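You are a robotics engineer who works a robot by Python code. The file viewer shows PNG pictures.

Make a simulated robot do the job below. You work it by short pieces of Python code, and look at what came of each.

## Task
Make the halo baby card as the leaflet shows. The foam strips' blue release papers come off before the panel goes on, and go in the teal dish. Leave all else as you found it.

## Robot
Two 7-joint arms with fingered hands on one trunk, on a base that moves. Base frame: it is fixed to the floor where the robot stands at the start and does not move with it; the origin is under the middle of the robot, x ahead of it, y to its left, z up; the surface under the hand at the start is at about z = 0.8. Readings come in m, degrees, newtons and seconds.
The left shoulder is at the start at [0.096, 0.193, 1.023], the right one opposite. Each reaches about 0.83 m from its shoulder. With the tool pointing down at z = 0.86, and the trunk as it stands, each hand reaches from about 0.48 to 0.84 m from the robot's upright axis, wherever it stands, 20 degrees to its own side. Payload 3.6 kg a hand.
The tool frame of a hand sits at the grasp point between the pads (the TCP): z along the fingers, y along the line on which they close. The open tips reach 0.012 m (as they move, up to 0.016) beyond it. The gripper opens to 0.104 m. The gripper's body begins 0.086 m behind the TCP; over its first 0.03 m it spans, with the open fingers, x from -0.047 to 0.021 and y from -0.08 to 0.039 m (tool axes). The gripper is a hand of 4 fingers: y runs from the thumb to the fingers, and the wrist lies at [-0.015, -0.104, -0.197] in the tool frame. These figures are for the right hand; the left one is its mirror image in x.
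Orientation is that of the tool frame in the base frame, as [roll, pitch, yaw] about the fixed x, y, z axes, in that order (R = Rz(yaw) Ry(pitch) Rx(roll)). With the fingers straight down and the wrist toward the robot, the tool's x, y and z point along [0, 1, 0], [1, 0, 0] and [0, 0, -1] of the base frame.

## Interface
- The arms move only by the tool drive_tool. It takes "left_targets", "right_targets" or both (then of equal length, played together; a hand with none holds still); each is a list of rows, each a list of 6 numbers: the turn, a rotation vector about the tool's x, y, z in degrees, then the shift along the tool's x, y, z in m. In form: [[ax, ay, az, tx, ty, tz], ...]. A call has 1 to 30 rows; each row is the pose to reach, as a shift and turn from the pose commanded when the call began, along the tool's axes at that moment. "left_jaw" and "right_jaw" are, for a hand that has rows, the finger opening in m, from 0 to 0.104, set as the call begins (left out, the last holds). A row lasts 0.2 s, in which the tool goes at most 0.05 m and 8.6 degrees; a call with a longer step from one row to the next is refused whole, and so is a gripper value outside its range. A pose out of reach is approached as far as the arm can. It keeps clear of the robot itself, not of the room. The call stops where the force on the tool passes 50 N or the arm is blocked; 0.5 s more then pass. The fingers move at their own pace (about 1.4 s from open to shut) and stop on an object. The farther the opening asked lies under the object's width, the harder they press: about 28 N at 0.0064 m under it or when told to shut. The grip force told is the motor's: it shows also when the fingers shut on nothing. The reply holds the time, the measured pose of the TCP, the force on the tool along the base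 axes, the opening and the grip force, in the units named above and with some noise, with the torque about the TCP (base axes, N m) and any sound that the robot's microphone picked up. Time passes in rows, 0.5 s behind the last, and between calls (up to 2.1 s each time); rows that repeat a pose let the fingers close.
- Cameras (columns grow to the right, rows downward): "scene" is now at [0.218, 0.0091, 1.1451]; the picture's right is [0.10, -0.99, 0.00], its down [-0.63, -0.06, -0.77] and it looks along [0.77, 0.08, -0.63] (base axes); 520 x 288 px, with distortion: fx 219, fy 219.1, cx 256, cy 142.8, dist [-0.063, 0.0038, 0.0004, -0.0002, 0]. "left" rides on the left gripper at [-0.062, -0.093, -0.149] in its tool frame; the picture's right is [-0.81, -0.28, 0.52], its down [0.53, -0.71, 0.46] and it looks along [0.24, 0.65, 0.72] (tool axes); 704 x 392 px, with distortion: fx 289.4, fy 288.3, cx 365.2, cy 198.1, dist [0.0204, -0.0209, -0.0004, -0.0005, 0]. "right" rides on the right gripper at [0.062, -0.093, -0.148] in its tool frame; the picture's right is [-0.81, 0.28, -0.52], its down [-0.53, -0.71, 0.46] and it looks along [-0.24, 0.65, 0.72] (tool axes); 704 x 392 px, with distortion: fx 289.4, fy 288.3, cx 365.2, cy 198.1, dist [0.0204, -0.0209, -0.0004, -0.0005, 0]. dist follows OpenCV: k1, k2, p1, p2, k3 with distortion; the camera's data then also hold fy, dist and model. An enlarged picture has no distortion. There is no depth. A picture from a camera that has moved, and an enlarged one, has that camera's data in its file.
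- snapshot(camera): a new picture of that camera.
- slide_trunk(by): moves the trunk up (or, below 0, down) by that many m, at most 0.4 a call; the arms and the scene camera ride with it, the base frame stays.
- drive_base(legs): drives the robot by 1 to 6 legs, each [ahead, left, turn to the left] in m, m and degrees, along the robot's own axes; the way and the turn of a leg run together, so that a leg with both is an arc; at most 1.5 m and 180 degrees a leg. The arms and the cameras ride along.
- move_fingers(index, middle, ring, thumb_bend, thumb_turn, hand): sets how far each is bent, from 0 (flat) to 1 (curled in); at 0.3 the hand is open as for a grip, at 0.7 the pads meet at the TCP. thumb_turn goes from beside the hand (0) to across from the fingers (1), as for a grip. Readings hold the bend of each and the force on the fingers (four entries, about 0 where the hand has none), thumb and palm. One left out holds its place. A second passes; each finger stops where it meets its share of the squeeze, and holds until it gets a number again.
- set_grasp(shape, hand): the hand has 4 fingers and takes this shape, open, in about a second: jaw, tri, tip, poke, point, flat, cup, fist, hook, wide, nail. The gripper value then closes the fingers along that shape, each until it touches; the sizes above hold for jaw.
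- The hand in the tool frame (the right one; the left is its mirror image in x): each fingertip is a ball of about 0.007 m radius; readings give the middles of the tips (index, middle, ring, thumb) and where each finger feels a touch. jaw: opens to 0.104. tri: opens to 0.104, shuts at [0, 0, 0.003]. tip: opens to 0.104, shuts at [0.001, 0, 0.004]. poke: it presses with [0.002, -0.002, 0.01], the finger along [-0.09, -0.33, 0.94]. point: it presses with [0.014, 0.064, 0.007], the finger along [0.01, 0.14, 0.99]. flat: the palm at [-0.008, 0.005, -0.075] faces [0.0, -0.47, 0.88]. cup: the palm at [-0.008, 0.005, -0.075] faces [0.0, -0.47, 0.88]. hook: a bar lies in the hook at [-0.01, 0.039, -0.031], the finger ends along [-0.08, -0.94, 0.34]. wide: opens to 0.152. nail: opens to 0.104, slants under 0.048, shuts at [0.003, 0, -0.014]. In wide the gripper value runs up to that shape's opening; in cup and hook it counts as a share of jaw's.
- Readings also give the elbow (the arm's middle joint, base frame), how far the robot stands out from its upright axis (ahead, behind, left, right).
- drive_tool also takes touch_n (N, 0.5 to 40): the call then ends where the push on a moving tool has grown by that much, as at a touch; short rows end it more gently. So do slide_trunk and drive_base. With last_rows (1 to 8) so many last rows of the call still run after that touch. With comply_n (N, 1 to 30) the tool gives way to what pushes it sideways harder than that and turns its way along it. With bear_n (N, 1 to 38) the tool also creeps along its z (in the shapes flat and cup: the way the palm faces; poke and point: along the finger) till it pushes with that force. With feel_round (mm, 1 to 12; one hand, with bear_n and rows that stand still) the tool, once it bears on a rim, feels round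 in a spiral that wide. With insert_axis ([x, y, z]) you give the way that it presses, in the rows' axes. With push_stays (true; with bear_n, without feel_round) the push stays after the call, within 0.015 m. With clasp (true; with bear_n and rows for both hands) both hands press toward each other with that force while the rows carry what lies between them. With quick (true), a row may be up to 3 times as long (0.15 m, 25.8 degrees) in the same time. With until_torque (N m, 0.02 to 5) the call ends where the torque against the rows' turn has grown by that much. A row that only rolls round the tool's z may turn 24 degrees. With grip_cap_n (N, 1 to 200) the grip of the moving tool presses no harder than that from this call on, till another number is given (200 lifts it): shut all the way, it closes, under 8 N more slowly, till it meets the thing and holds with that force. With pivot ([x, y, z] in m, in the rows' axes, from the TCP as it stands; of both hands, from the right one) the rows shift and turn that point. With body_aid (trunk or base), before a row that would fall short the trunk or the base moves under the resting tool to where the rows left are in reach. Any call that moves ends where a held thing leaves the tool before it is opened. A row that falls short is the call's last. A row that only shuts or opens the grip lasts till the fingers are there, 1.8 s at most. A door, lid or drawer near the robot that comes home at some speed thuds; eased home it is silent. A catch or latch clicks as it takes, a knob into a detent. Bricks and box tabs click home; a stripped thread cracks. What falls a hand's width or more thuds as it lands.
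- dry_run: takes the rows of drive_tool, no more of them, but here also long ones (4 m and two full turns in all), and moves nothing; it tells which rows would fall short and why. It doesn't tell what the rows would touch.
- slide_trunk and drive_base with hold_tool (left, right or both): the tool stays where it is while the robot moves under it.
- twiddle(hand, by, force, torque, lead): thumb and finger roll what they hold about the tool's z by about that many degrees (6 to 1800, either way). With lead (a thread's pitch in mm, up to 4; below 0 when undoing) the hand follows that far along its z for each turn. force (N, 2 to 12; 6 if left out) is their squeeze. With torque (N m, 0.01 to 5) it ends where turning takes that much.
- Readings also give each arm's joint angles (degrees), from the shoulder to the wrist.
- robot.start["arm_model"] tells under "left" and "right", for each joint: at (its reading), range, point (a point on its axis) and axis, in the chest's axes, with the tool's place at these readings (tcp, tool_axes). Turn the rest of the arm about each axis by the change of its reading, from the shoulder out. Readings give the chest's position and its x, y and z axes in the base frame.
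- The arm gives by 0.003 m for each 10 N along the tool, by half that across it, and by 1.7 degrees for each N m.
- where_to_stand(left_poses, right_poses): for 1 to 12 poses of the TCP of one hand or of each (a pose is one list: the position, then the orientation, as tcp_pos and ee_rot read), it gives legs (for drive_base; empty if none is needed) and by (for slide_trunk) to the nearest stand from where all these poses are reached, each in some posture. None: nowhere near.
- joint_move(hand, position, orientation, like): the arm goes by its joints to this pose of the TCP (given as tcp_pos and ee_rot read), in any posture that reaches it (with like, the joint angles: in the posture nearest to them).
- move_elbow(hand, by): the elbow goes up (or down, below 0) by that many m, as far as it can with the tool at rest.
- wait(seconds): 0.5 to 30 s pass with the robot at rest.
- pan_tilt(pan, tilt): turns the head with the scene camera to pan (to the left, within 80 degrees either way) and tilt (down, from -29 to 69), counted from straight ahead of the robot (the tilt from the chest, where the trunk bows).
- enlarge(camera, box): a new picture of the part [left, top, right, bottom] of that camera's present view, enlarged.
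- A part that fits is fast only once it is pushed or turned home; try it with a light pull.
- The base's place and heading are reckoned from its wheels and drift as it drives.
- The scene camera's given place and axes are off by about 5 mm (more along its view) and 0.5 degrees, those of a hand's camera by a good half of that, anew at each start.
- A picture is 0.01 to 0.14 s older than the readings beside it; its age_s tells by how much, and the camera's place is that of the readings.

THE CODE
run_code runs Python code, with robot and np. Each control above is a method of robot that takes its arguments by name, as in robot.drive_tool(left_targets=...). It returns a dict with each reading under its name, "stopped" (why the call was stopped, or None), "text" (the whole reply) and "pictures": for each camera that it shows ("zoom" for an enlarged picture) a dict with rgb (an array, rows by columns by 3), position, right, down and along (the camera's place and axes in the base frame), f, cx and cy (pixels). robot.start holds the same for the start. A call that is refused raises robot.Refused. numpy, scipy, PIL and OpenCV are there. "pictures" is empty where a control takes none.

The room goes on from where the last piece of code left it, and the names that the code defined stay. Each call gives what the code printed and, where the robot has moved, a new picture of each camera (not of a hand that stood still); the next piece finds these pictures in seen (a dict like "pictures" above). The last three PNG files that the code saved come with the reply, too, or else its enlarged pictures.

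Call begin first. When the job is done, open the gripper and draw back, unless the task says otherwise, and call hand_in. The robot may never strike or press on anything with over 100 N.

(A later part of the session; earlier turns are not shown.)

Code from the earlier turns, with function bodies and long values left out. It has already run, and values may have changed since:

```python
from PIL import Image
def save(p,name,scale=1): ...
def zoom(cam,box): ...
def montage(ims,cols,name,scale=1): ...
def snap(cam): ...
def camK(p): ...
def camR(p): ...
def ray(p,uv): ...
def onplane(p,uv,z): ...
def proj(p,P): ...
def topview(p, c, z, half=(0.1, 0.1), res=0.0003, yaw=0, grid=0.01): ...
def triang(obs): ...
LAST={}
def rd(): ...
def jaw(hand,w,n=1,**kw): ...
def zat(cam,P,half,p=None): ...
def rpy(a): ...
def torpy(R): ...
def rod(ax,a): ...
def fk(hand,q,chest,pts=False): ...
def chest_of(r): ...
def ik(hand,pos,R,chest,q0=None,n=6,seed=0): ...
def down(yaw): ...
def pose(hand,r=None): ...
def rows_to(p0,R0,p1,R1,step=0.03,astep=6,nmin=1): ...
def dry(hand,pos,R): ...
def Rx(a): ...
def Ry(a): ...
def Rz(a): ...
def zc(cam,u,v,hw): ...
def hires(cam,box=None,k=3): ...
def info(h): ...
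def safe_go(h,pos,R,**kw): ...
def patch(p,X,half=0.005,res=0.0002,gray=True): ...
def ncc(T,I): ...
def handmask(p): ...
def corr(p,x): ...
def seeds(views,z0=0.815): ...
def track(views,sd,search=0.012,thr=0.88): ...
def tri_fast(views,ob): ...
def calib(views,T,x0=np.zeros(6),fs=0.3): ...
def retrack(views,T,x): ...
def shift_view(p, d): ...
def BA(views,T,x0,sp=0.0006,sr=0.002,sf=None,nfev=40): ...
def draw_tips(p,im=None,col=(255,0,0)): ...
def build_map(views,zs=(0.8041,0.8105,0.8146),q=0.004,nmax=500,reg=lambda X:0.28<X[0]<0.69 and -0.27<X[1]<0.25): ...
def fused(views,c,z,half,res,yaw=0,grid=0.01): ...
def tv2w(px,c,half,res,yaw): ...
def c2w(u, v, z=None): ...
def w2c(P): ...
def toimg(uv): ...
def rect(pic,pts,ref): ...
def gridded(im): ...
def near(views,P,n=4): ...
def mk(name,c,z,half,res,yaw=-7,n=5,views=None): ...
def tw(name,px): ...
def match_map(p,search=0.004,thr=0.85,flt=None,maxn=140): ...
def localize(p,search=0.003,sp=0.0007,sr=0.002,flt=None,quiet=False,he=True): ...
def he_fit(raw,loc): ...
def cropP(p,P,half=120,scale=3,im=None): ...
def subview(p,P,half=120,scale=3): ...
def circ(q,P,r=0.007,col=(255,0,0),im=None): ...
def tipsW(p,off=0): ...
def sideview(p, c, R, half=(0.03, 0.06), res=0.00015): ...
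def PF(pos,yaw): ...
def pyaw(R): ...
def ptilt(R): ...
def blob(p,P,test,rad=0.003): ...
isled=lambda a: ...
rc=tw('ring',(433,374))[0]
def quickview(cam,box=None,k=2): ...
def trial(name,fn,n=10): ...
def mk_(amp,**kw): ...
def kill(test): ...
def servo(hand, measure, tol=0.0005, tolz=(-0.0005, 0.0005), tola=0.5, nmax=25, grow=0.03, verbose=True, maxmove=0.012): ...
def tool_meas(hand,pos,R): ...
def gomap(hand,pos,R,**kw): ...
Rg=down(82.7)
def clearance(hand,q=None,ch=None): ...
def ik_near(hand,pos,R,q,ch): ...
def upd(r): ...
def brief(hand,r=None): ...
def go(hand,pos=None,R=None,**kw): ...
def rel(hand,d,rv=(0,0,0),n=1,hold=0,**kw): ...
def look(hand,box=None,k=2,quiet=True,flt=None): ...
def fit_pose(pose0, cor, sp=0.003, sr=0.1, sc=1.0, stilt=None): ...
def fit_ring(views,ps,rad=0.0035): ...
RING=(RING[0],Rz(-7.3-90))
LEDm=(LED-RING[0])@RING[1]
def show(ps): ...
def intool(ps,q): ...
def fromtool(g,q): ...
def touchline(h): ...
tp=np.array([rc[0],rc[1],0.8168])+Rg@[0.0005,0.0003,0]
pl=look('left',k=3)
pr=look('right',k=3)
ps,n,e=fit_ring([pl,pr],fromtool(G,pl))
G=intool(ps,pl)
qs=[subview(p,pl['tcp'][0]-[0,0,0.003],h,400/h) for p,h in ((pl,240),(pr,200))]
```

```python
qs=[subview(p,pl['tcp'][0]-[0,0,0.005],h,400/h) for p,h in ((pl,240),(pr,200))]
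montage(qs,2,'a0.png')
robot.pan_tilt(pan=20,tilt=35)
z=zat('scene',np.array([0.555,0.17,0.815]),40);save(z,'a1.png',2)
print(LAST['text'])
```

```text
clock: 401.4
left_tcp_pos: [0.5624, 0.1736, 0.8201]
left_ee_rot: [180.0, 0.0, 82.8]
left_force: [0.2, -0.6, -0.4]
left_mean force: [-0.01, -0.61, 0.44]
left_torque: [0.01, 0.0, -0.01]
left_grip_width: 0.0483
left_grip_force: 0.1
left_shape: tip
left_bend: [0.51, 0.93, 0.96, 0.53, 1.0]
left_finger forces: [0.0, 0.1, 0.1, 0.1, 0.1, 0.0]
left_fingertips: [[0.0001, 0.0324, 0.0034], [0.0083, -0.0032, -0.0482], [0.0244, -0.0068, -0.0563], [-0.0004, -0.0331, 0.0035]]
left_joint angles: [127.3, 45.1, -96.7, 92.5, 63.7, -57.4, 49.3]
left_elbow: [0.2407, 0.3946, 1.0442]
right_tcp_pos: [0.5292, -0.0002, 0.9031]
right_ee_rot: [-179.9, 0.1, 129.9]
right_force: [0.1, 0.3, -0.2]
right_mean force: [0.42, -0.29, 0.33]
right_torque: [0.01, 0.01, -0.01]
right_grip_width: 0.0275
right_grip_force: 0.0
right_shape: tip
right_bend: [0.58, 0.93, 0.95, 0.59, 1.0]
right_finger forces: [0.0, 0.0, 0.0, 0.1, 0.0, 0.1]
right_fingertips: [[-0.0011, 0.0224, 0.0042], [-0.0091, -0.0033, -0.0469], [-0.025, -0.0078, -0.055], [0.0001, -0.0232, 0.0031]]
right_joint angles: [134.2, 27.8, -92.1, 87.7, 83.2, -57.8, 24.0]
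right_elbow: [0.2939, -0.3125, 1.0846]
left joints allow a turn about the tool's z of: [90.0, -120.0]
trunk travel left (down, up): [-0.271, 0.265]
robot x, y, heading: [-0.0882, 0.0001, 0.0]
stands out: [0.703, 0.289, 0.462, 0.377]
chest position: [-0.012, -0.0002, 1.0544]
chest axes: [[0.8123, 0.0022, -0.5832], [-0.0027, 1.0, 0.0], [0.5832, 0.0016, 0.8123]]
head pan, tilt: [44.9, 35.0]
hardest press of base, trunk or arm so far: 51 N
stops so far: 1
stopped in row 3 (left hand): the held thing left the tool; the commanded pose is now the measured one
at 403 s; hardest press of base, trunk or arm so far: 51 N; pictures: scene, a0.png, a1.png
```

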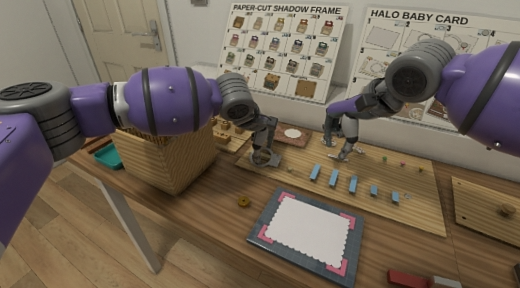

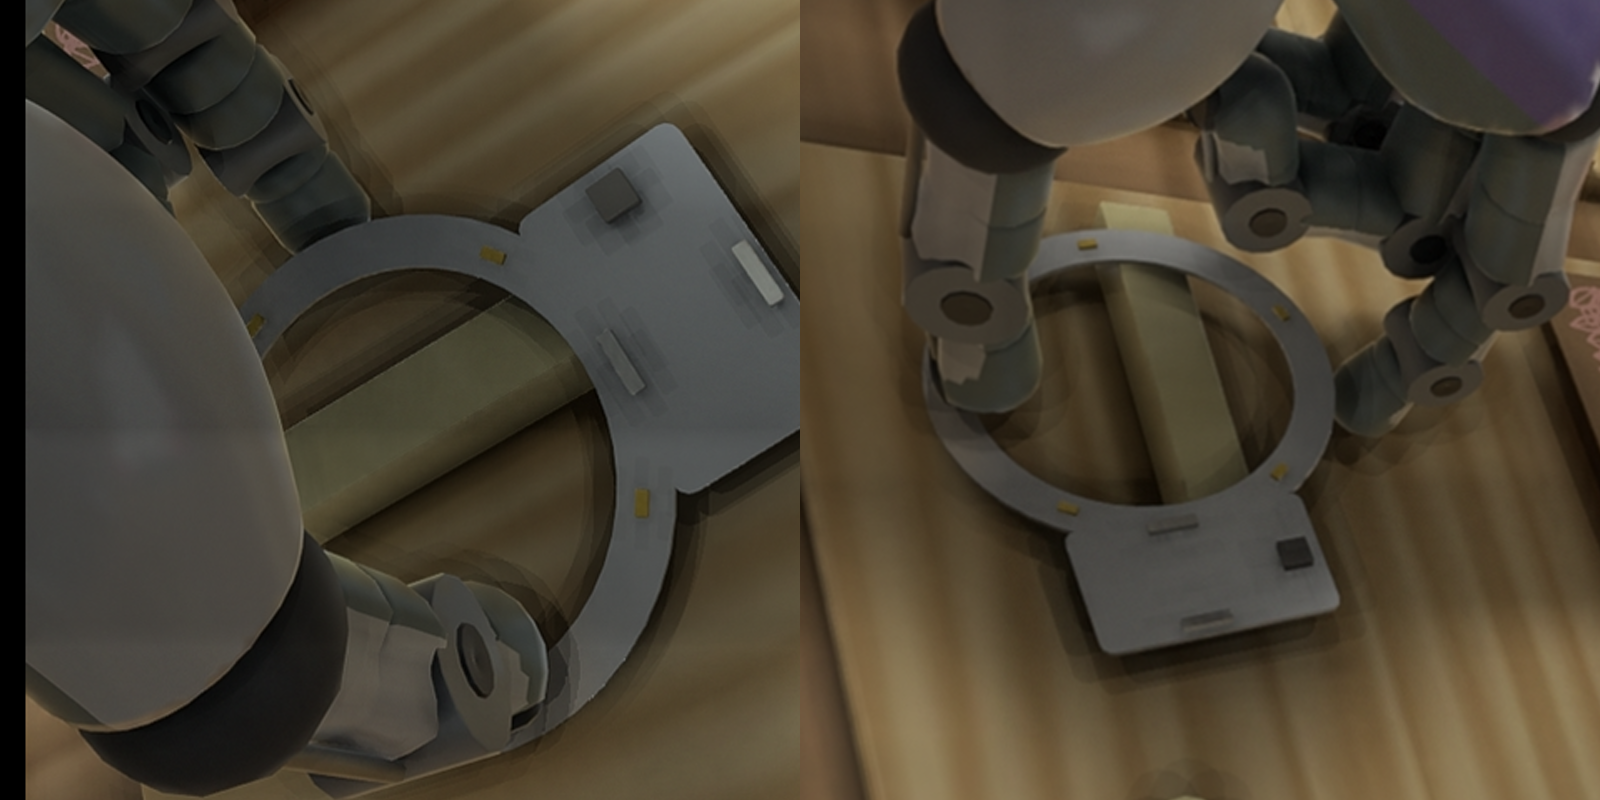

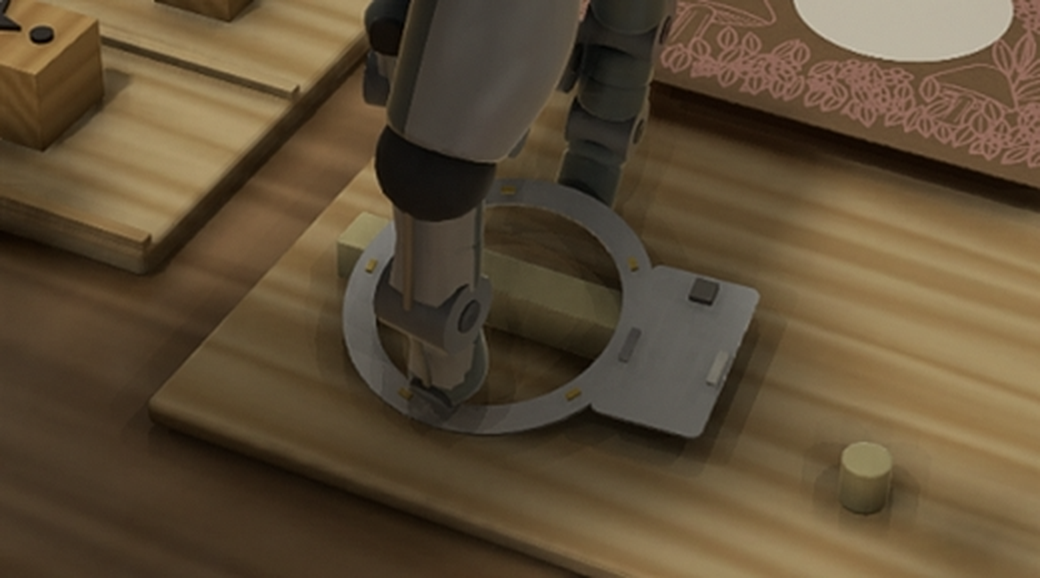

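```python
def fit_pts(ps,obs):
    return fit_pose(ps,[(v,m,np.array(uv,float)) for v,m,uv in obs],sp=0.03,sr=1)
obs=[(qs[0],LEDm[2],(493,256)),(qs[0],LEDm[3],(642,503)),(qs[1],LEDm[0],(287,244)),(qs[1],LEDm[1],(481,313)),(qs[1],LEDm[2],(479,471)),(qs[1],LEDm[3],(268,509))]
ps,e=fit_pts(RING,obs);print(show(ps),e.round(1))
for v in (-32.8,32.8): print(ps[0]+ps[1]@[0,v/1000,0])
print(tipsW(pl))
rel('left',pose('left')[1]@[0,0.005,-0.001],n=2);brief('left')
rel('left',[0.002,0,0.03],n=5);brief('left')
pl=look('left',k=3);pr=look('right',k=3)
RING2,n,e=fit_ring([pl,pr],ps);print(show(RING2),n,e)
qs=[subview(p,RING2[0],h,400/h) for p,h in ((pl,240),(pr,200))]
montage(qs,2,'a0.png')
```

```text
pos [0.5528 0.1768 0.8138] card [-175.49  151.68] z-card 2.64 yaw-card 3.21 tilt [ 0.8 17. ] [-0.2 -0.1  0.1  0.2 -0.2  0.2  0.2 -0.3 -0.   0.8  0.1 -0.3]
[0.5215 0.179  0.8042]
[0.5841 0.1745 0.8234]
[array([0.5961, 0.1704, 0.8131]), array([0.5311, 0.1781, 0.8129])]
left t=403.4 pos=[0.5659, 0.1733, 0.8221] rot=[180.0, 0.0, 82.7] F=[0.2, 0.0, -0.3] w=0.0501 gf=0.2 ff=[0.0, 0.1, 0.0, 0.0, 0.0, 0.0]
left t=404.8 pos=[0.5675, 0.1747, 0.8525] rot=[180.0, 0.0, 82.7] F=[0.1, -0.1, -0.8] w=0.0501 gf=0.0 ff=[0.0, 0.0, 0.0, 0.0, 0.0, 0.0]
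pos [0.5527 0.1767 0.8141] card [-175.38  151.58] z-card 2.92 yaw-card 3.14 tilt [ 0.7 16.9] 8 0.19308963538060198
at 405 s; hardest press of base, trunk or arm so far: 51 N; pictures: scene, left, a0.png
```

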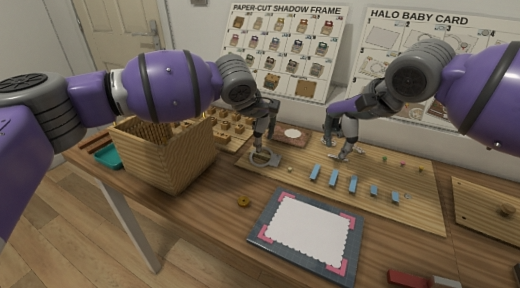

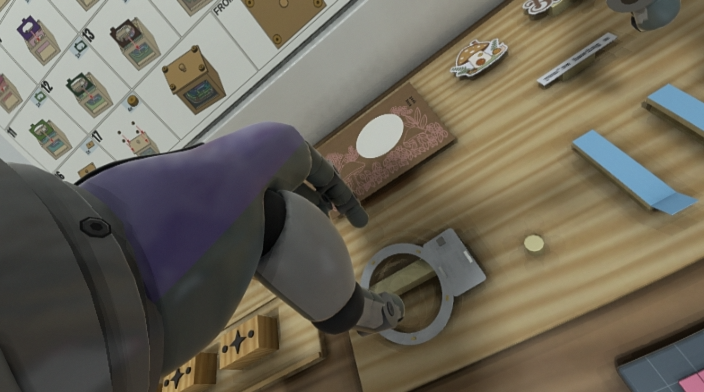

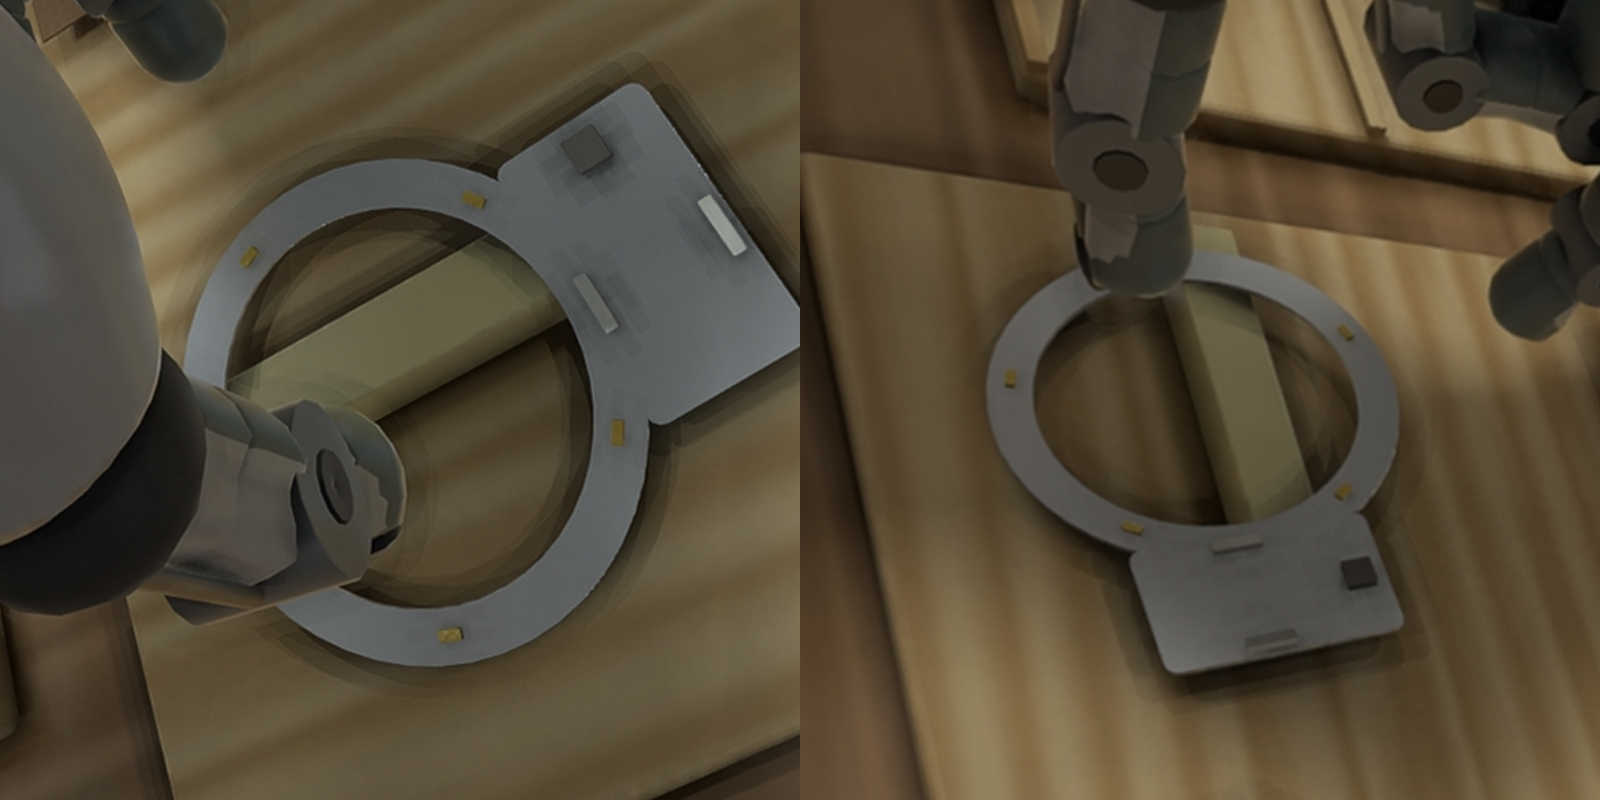

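```python
safe_go('left',[0.52,0.19,0.96],down(70),w=0.03);safe_go('left',[0.50,0.27,1.02],down(35));info('left');print(clearance('left'))
upd(robot.set_grasp(shape='nail',hand='right'));jaw('right',0.04,4)
safe_go('right',[0.57,0.075,0.86],down(82.7));info('right')
gomap('right',[0.575,0.075,0.812],down(82.7));q=look('right');print(q['tcp'][0])
def ff(h): return np.array(LAST[h+'_finger forces'])
rel('right',[0,0,-0.008],n=8,touch_n=2)
for k in range(10):
    rel('right',[0,0,-0.001],n=1,hold=2,touch_n=3);q=look('right')
    print(q['tcp'][0],LAST['right_tcp_pos'],LAST.get('right_mean force'),ff('right'),LAST['stopped']);touchline('right')
    if min(ff('right')[[0,4]])>0.8 or ff('right').max()>4: break
pr=look('right',k=3);pl=look('left',k=4)
qs=[subview(p,pr['tcp'][0]+[0,0,0.005],h,400/h) for p,h in ((pl,160),(pr,200))]
for q in qs:
    for P in tipsW(pr): circ(q,P)
montage(qs,2,'a0.png')
```

```text
left [137.5, 54.1, -74.5, 74.5, 109.9, -84.6, -30.1] elbow [0.2023, 0.4291, 1.0928] chest [-0.0119, -0.0004, 1.0544]
0.045652755119869395
right [132.7, 1.8, -99.7, 67.3, 63.7, -74.5, 79.1] elbow [0.3163, -0.1745, 1.0794] chest [-0.0128, 0.0001, 1.0568]
right t=414.1 pos=[0.5729, 0.0768, 0.8134] rot=[-179.7, -0.3, 83.1] F=[-0.3, 0.3, -0.7] w=0.0403 gf=0.1 ff=[0.1, 0.0, 0.0, 0.1, 0.0, 0.0]
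   err [-0.0021  0.0018  0.0014]
[0.5743 0.0779 0.8123]
[0.5733 0.0777 0.8042] [0.5747, 0.0772, 0.8048] [0.04, -0.26, 0.21] [0. 0. 0. 0. 0. 0.] None
['right_fingertips: [[0.002, 0.0266, -0.0137], [-0.0091, -0.0033, -0.0469], [-0.025, -0.0078, -0.055], [0.0015, -0.0276, -0.0154]]']
[0.574  0.077  0.8018] [0.5738, 0.0772, 0.8032] [0.27, -0.61, -0.53] [0.  0.  0.1 0.1 0.  0. ] None
['right_fingertips: [[0.002, 0.0266, -0.0137], [-0.0091, -0.0033, -0.0469], [-0.025, -0.0078, -0.055], [0.0015, -0.0276, -0.0154]]']
[0.5739 0.077  0.8018] [0.5737, 0.0772, 0.8032] [0.11, 0.3, 0.09] [0.  0.  0.  0.1 0.1 0. ] None
['right_fingertips: [[0.002, 0.0266, -0.0137], [-0.0091, -0.0033, -0.0469], [-0.025, -0.0078, -0.055], [0.0015, -0.0276, -0.0154]]']
[0.5719 0.0771 0.8023] [0.5728, 0.0763, 0.8029] [0.66, -0.08, 0.28] [0.  0.1 0.1 0.  0.1 0. ] None
['right_fingertips: [[0.002, 0.0266, -0.0137], [-0.0091, -0.0033, -0.0469], [-0.025, -0.0078, -0.055], [0.0015, -0.0276, -0.0154]]']
[0.5739 0.0782 0.8013] [0.5741, 0.0774, 0.8015] [-0.04, -0.25, 0.16] [0. 0. 0. 0. 0. 0.] None
['right_fingertips: [[0.002, 0.0266, -0.0137], [-0.0091, -0.0033, -0.0469], [-0.025, -0.0078, -0.055], [0.0015, -0.0276, -0.0154]]']
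[0.5741 0.0767 0.7987] [0.5747, 0.0766, 0.8] [0.08, -0.42, -0.19] [0.  0.  0.  0.1 0.  0.1] None
['right_fingertips: [[0.002, 0.0266, -0.0137], [-0.0091, -0.0033, -0.0469], [-0.025, -0.0078, -0.055], [0.0008, -0.028, -0.0146]]']
[0.5767 0.0774 0.7996] [0.5748, 0.0772, 0.7993] [-0.09, -0.62, 1.65] [1.9 0.  0.  0.1 0.6 0. ] None
['right_fingertips: [[0.0003, 0.0268, -0.014], [-0.0091, -0.0033, -0.0469], [-0.025, -0.0078, -0.055], [0.0008, -0.028, -0.0146]]', 'right_touch: [[0.0048, 0.0243, -0.0073], -, -, [0.0067, -0.0441, -0.0165]]']
[0.5743 0.0759 0.7992] [0.575, 0.0767, 0.7997] [0.76, -2.56, 4.97] [1.1 0.  0.  0.1 2.9 0.1] stopped in row 3 (right hand): the force on the tool changed by as much as was asked; the commanded pose now lies on the row's line, as far along as the tool got
['right_fingertips: [[0.0003, 0.0268, -0.014], [-0.0091, -0.0033, -0.0469], [-0.025, -0.0078, -0.055], [0.0018, -0.0281, -0.0147]]', 'right_touch: [[0.0048, 0.023, -0.0054], -, -, [0.0071, -0.0453, -0.0153]]']
at 423 s; hardest press of base, trunk or arm so far: 51 N; pictures: scene, right, left, a0.png
```

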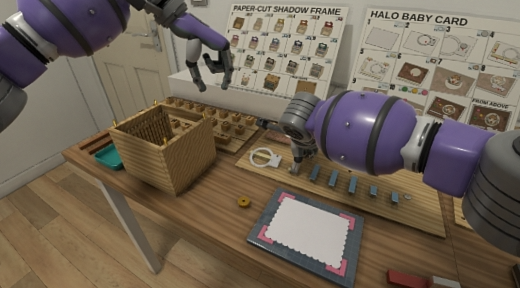

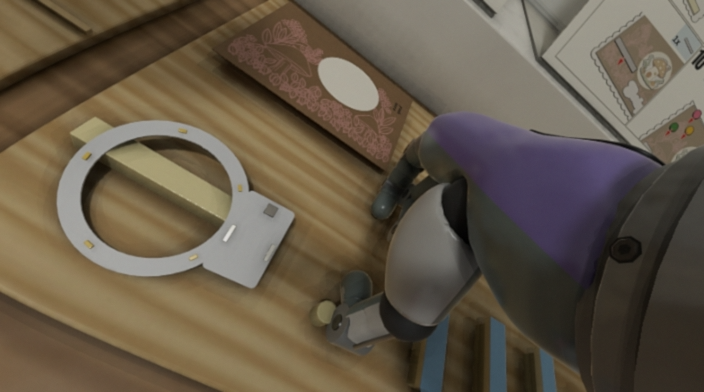

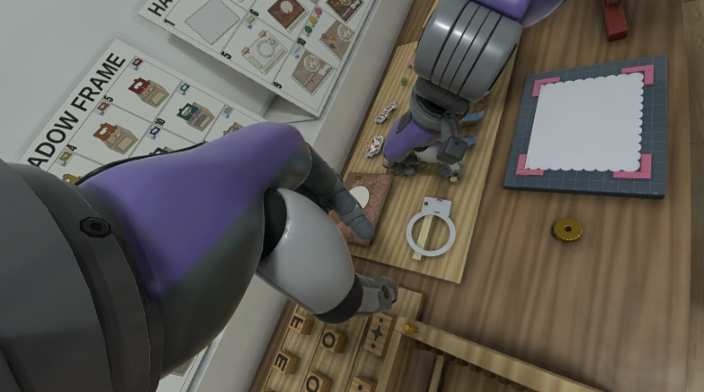

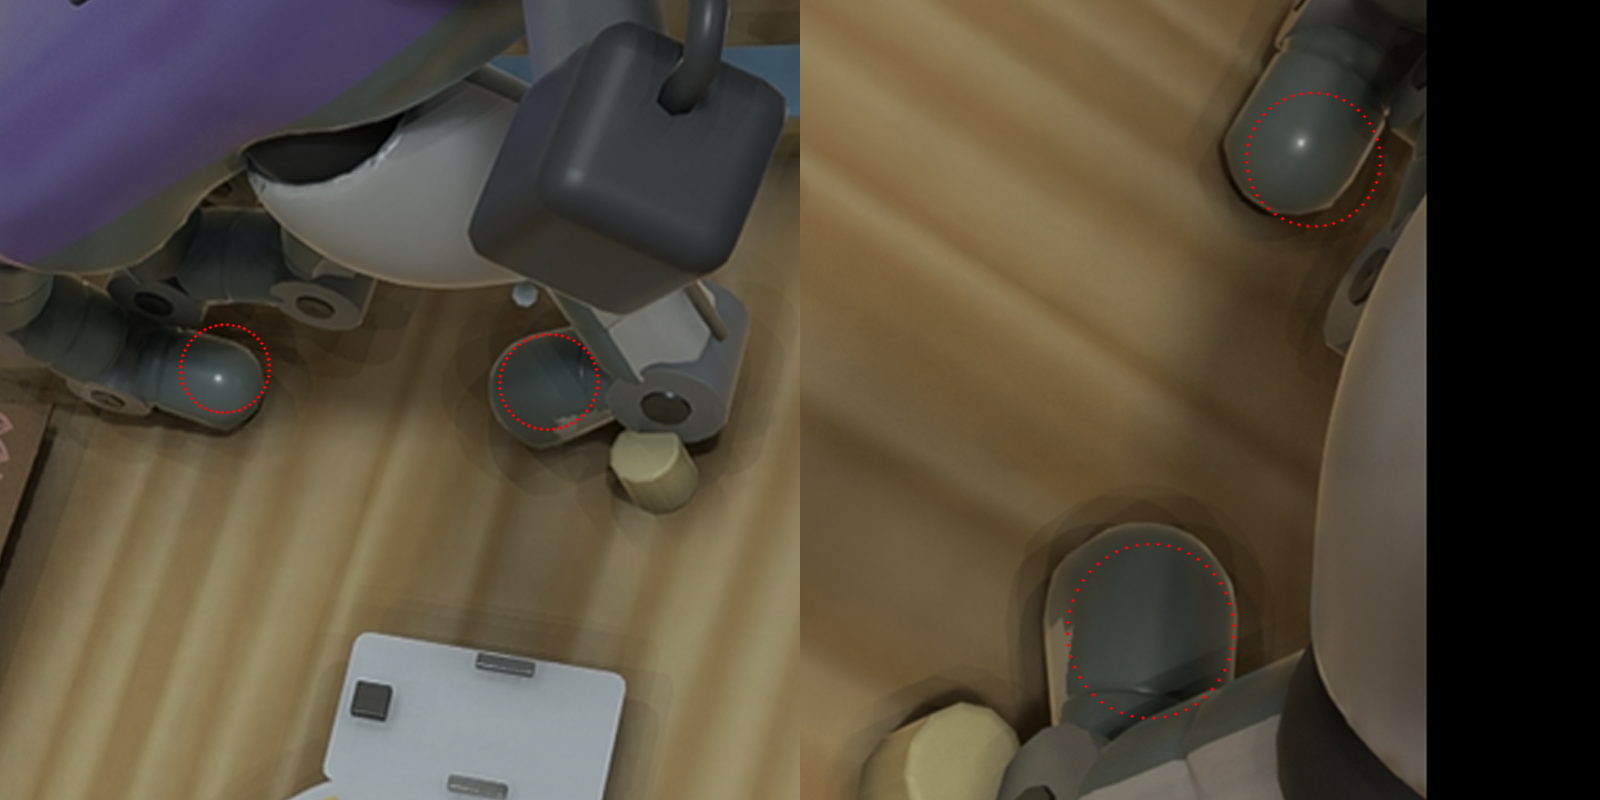

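```python
c,R=pr['tcp']
P,e=triang([(qs[0],(217,381)),(qs[1],(489,147))]);print('index',R.T@(P-c),pr['tips'][0],e)
P,e=triang([(qs[0],(541,390)),(qs[1],(342,617))]);print('thumb',R.T@(P-c),pr['tips'][3],e)
rel('right',[0,0,0.04],n=4);jaw('right',0.046,4);print(LAST['right_fingertips'])
FL=np.diag([-1.,1,-1])
def toolpose(ps,pm,pt,Rrel=np.eye(3)):
    # tool pose so that tool point pt lies at piece point pm (both mm)
    R=ps[1]@FL@Rrel
    return ps[0]+ps[1]@(np.array(pm)/1000)-R@(np.array(pt)/1000),R
tp,Rg=toolpose(RING2,[33.5,-19,-0.5],[3,-22.0,-7.4],Rx(4))
print(tp,torpy(Rg));print(dry('right',tp,Rg))
gomap('right',tp+[0,0,0.03],Rg)
gomap('right',tp+[0,0,0.012],Rg);info('right')
servo('right',tool_meas('right',tp+[0,0,0.012],Rg),tol=0.0012,tolz=(-0.0015,0.0015))
safe_go('left',[0.50,0.27,1.00],down(25));print(clearance('left'))
pr=look('right',k=3);pl=look('left',k=4)
qs=[subview(p,pr['tcp'][0]+[0,0,0.0],h,400/h) for p,h in ((pl,200),(pr,240))]
montage(qs,2,'a0.png')
```

```text
index [ 0.0025  0.0278 -0.0129] [ 0.0003  0.0268 -0.014 ] [0.0004264344060413888, 0.0004264344060411887]
thumb [ 0.0018 -0.0262 -0.0121] [ 0.0018 -0.0281 -0.0147] [9.219280715993114e-05, 9.219280715971494e-05]
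[[0.0013, 0.0304, -0.0142], [-0.0091, -0.0033, -0.0469], [-0.025, -0.0078, -0.055], [0.0009, -0.0315, -0.0148]]
[0.5549 0.1398 0.8063] [167.0777   0.6902  85.603 ]
every row is in reach
right fingertips at the last pose, as now bent (base frame): [[0.58, 0.139, 0.826], [0.539, 0.133, 0.85], [0.533, 0.117, 0.858], [0.52, 0.144, 0.813]]
right t=426.8 pos=[0.5523, 0.1397, 0.8348] rot=[166.8, 0.6, 85.4] F=[-0.5, 0.2, -0.4] w=0.046 gf=0.1 ff=[0.0, 0.0, 0.0, 0.0, 0.0, 0.0]
   err [-0.0026 -0.0001 -0.0015]
right [121.0, -5.6, -95.3, 69.2, 37.6, -78.4, 87.1] elbow [0.3097, -0.1334, 1.0199] chest [-0.0126, -0.0006, 1.0584]
   0 [0.65 0.49 0.69] [-0.19  0.43  0.42] F [-1.4, -0.1, -0.4]
   1 [ 0.63 -0.75 -0.03] [ 0.17 -0.23 -0.14] F [0.5, 0.2, 1.1]
servo ok after 1 [ 0.63 -0.75 -0.03] [ 0.17 -0.23 -0.14]
elbow raised; predicted clearance 0.025 -> 0.025
box clearance only 0.024
0.023930997016135283
at 431 s; hardest press of base, trunk or arm so far: 51 N; pictures: scene, right, left, a0.png
```

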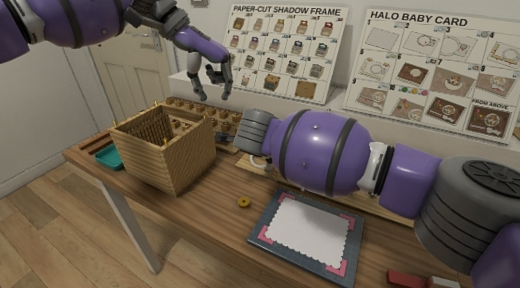

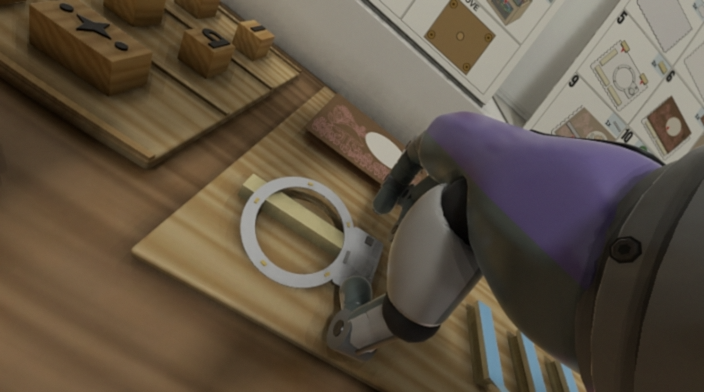

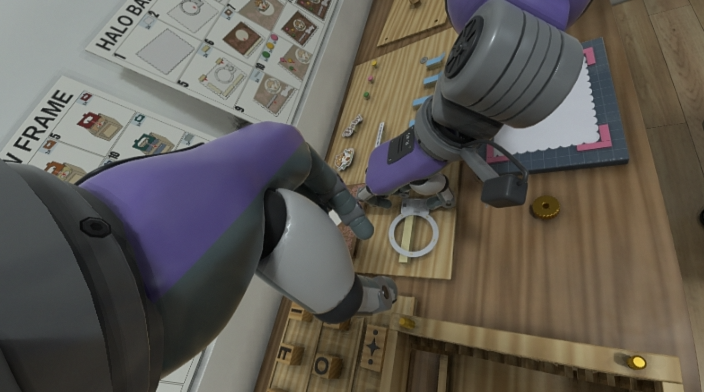

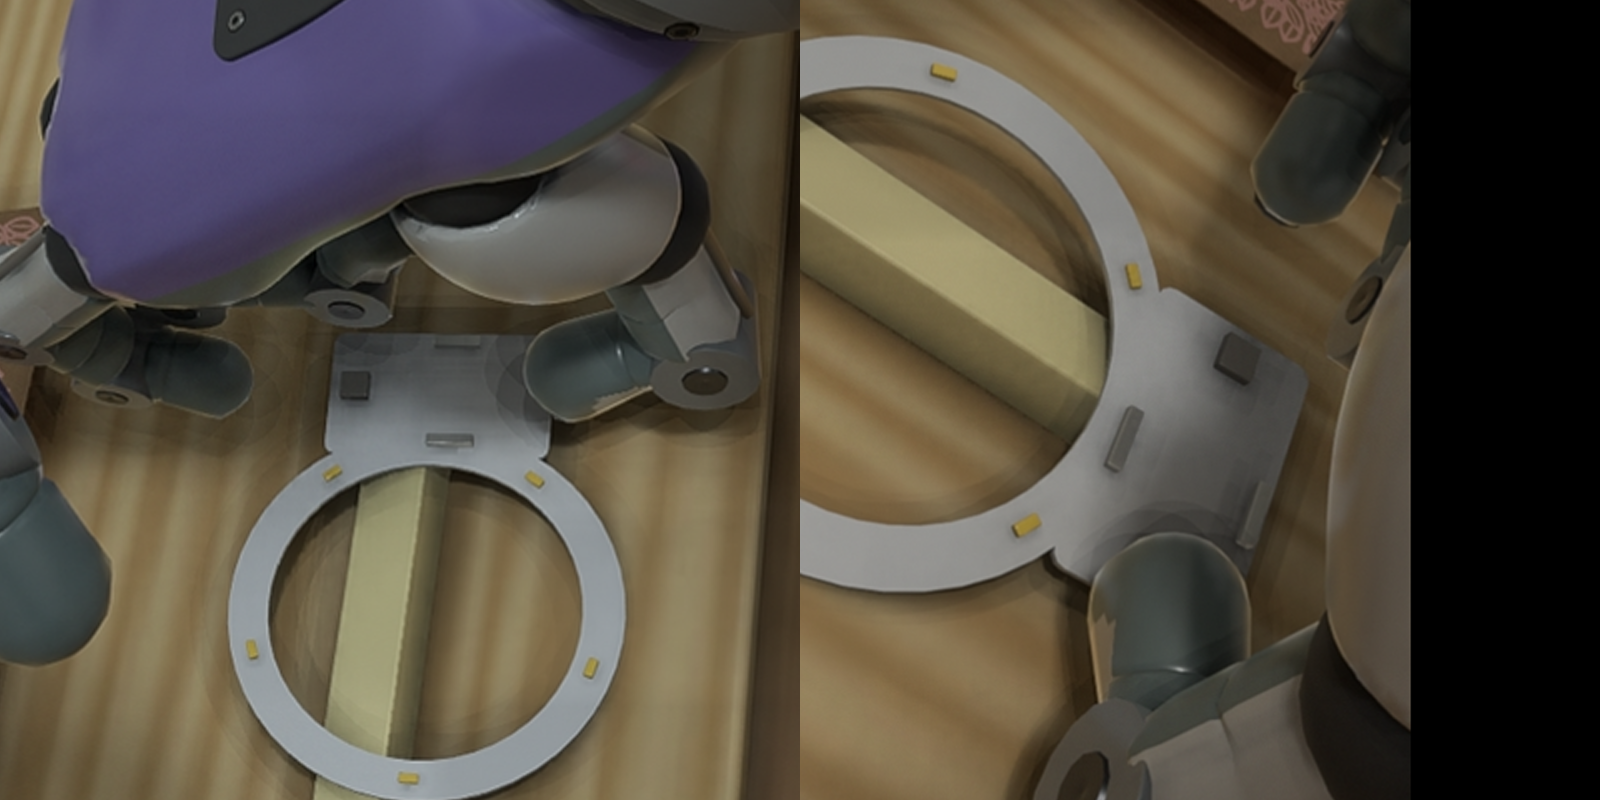

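```python
def fit_ring(views,ps,rad=0.0035):
    cor=[];e=np.array([99.])
    for it in range(2):
        cor=[]
        for v in views:
            for m in LEDm:
                uv=blob(v,ps[0]+ps[1]@m,isled,rad)
                if uv is not None: cor.append((v,m,uv))
        if len(cor)<3: print('ring not found');return ps,0,99
        ps,e=fit_pose(ps,cor)
    return ps,len(cor),np.abs(e).max()
tp,Rg=toolpose(RING2,[33.5,-19,-0.5],[2.5,-20.5,-7.4],Rx(4))
q=look('right');e=q['tcp'][0]-tp
rel('right',-e+[0,0,0.003],n=4,touch_n=2);brief('right')
ok,pr=servo('right',tool_meas('right',tp+[0,0,0.0008],Rg),tol=0.001,tolz=(-0.001,0.0005),nmax=12);brief('right');touchline('right')
pr=look('right',k=3);pl=look('left',k=4)
RING2,n,e=fit_ring([pl,pr],RING2);print(show(RING2),n,e)
c,R=pr['tcp']
for v in (-19,19): print('edge in tool',R.T@(RING2[0]+RING2[1]@[0.0335,v/1000,-0.0005]-c))
qs=[subview(p,pr['tcp'][0]+[0,0,0.0],h,400/h) for p,h in ((pl,200),(pr,240))]
montage(qs,2,'a0.png')
```

```text
right t=431.9 pos=[0.5532, 0.1414, 0.8079] rot=[166.8, 0.5, 85.5] F=[-0.5, 0.0, 0.1] w=0.046 gf=0.0 ff=[0.1, 0.1, 0.0, 0.1, 0.1, 0.0]
   0 [-0.34  1.15 -0.5 ] [ 0.13 -0.18 -0.08] F [-0.5, 0.0, 0.1]
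   1 [2.4  0.36 3.  ] [-0.16 -0.16 -0.24] F [0.2, -1.3, 0.3]
   2 [-0.56  1.46  2.4 ] [ 0.07 -0.11 -0.02] F [-0.6, -0.2, -0.8]
   3 [-2.11  0.1  -0.63] [ 0.02 -0.14 -0.06] F [0.6, -0.2, 0.1]
   4 [-2.11  0.06 -0.69] [ 0.03 -0.13 -0.05] F [0.6, 0.7, -0.3]
   5 [-0.17 -0.48 -1.07] [-0.03  0.08 -0.19] F [0.6, -0.1, 1.5]
servo ok after 5 [-0.17 -0.48 -1.07] [-0.03  0.08 -0.19]
right t=434.8 pos=[0.5537, 0.1395, 0.8071] rot=[167.1, 0.7, 85.4] F=[0.6, -0.1, 1.5] w=0.0461 gf=0.0 ff=[0.1, 0.0, 0.0, 0.0, 0.5, 0.1]
['right_fingertips: [[0.0013, 0.0304, -0.0142], [-0.0091, -0.0033, -0.0469], [-0.025, -0.0078, -0.055], [0.0009, -0.0315, -0.0148]]', 'right_touch: [-, -, -, [-0.0028, -0.0335, -0.0071]]']
pos [0.5526 0.1767 0.8142] card [-175.38  151.49] z-card 3.01 yaw-card 3.13 tilt [ 1. 17.] 10 0.8122685459754848
edge in tool [ 0.0028 -0.0204 -0.0079]
edge in tool [ 0.0029  0.0175 -0.0107]
at 435 s; hardest press of base, trunk or arm so far: 51 N; pictures: scene, right, a0.png
```

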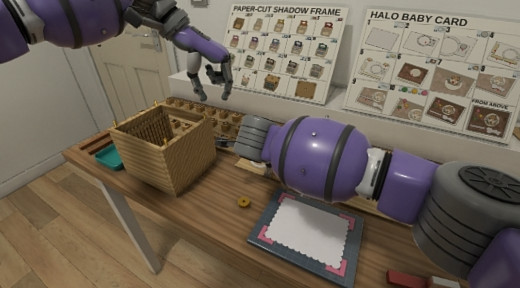

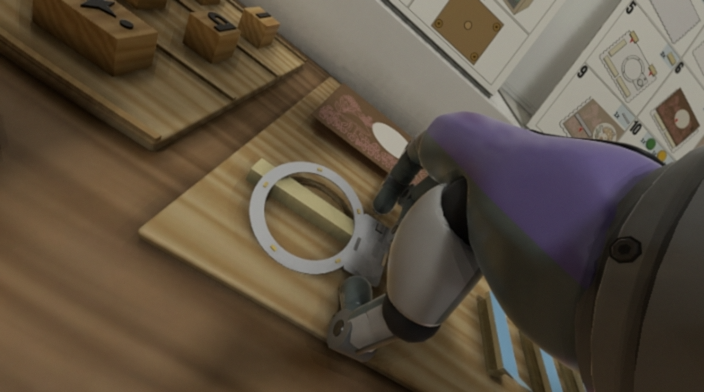

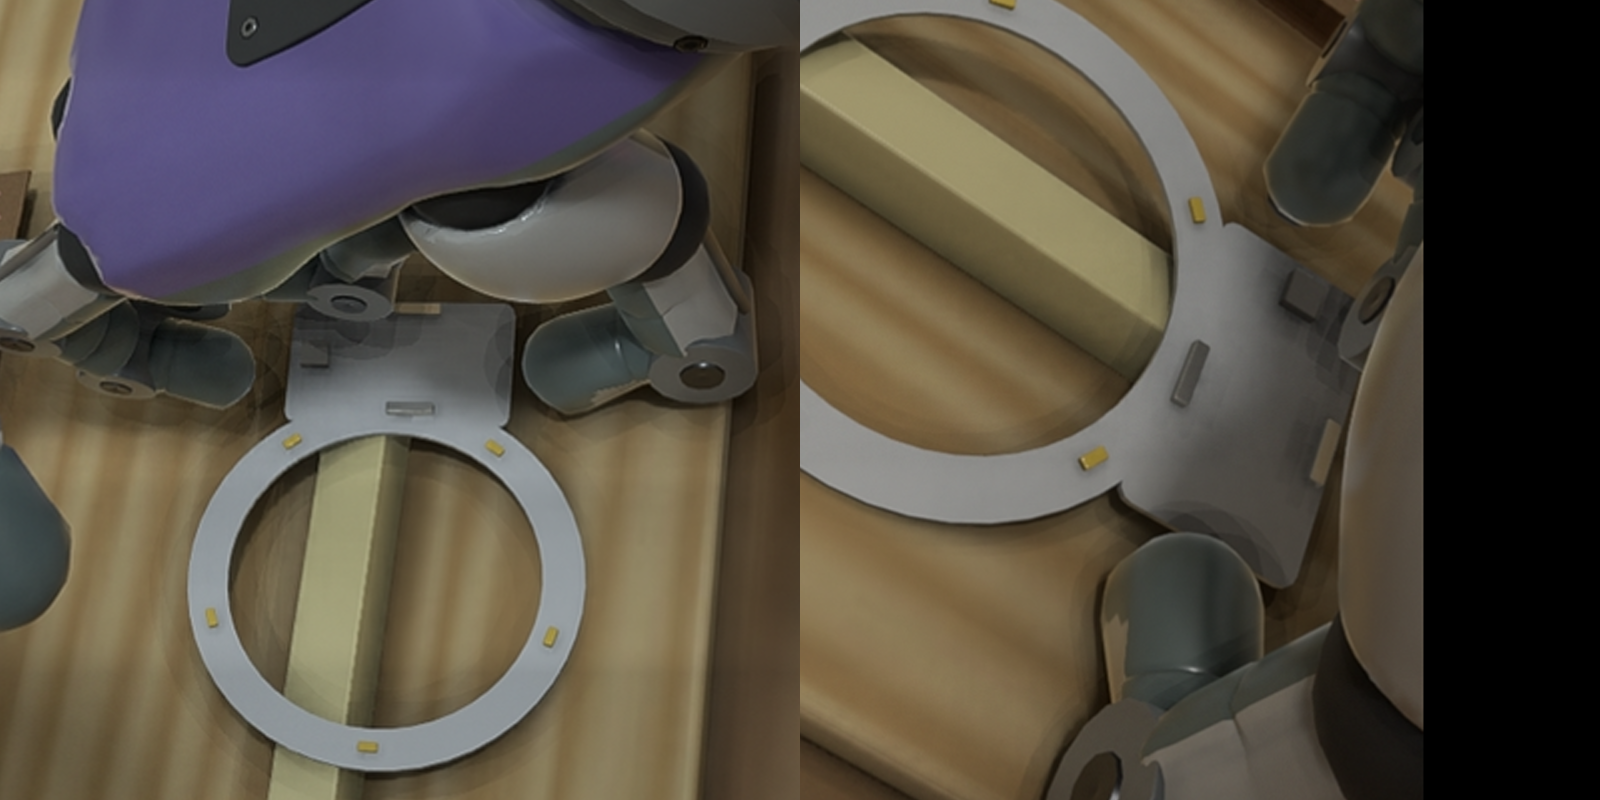

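```python
def both(kl=4,kr=3):
    global pl,pr
    pr=look('right',k=kr);pl=look('left',k=kl);return [pl,pr]
def pair(P,hl=200,hr=240,name='a0.png'):
    qs=[subview(p,P,h,400/h) for p,h in ((pl,hl),(pr,hr))];montage(qs,2,name);return qs
def edges_in_tool(ps,q,pts):
    c,R=q['tcp'];print('in tool',[(R.T@(ps[0]+ps[1]@(np.array(m)/1000)-c)*1000).round(1) for m in pts])
TABE=[(33.5,-19,-0.5),(33.5,19,-0.5)]
jaw('right',0.022,10,grip_cap_n=4);brief('right');touchline('right')
ps,n,e=fit_ring(both(),RING2,0.005);print(show(ps),n,e);edges_in_tool(ps,pr,TABE);G=intool(ps,pr)
pair(pr['tcp'][0],name='a1.png')
rel('right',[0,0,0.006],n=3,hold=2);brief('right');touchline('right')
both();ps,n,e=fit_ring([pl,pr],fromtool(G,pr),0.005);print(show(ps),n,e);edges_in_tool(ps,pr,TABE);G=intool(ps,pr)
qs=pair(pr['tcp'][0])
```

```text
right t=437.6 pos=[0.5529, 0.139, 0.8068] rot=[166.9, 0.6, 85.6] F=[-0.51, -0.01, 1.16] w=0.0329 gf=3.7 ff=[4.2, 0.0, 0.0, 0.0, 4.6, 0.0]
['right_fingertips: [[0.0018, 0.0229, -0.0146], [-0.0091, -0.0048, -0.055], [-0.025, -0.0057, -0.0615], [0.0024, -0.0241, -0.0157]]', 'right_touch: [[0.001, 0.019, -0.0089], -, -, [0.0032, -0.019, -0.0104]]']
pos [0.5542 0.1767 0.8149] card [-175.62  153.06] z-card 3.67 yaw-card 2.76 tilt [ 0.7 12.9] 10 0.8554401008252626
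in tool [array([  3.6, -18.2,  -9.6]), array([ 3.4, 19.8, -9.5])]
right t=438.7 pos=[0.5544, 0.1387, 0.8134] rot=[166.9, 0.6, 85.6] F=[0.18, 0.16, -0.32] w=0.0322 gf=3.8 ff=[4.4, 0.1, 0.1, 0.0, 4.1, 0.0]
['right_fingertips: [[0.0018, 0.0229, -0.0146], [-0.0091, -0.0048, -0.055], [-0.025, -0.0057, -0.0615], [0.0015, -0.0236, -0.015]]', 'right_touch: [[0.0004, 0.0189, -0.0097], -, -, [0.0038, -0.0187, -0.009]]']
pos [0.5553 0.1765 0.8203] card [-175.59  154.14] z-card 9.11 yaw-card 2.74 tilt [ 0.6 12.9] 10 0.46512280137096695
in tool [array([  4. , -19.5,  -7.6]), array([ 3.7, 18.5, -7.5])]
at 439 s; hardest press of base, trunk or arm so far: 51 N; pictures: scene, right, a1.png, a0.png
```

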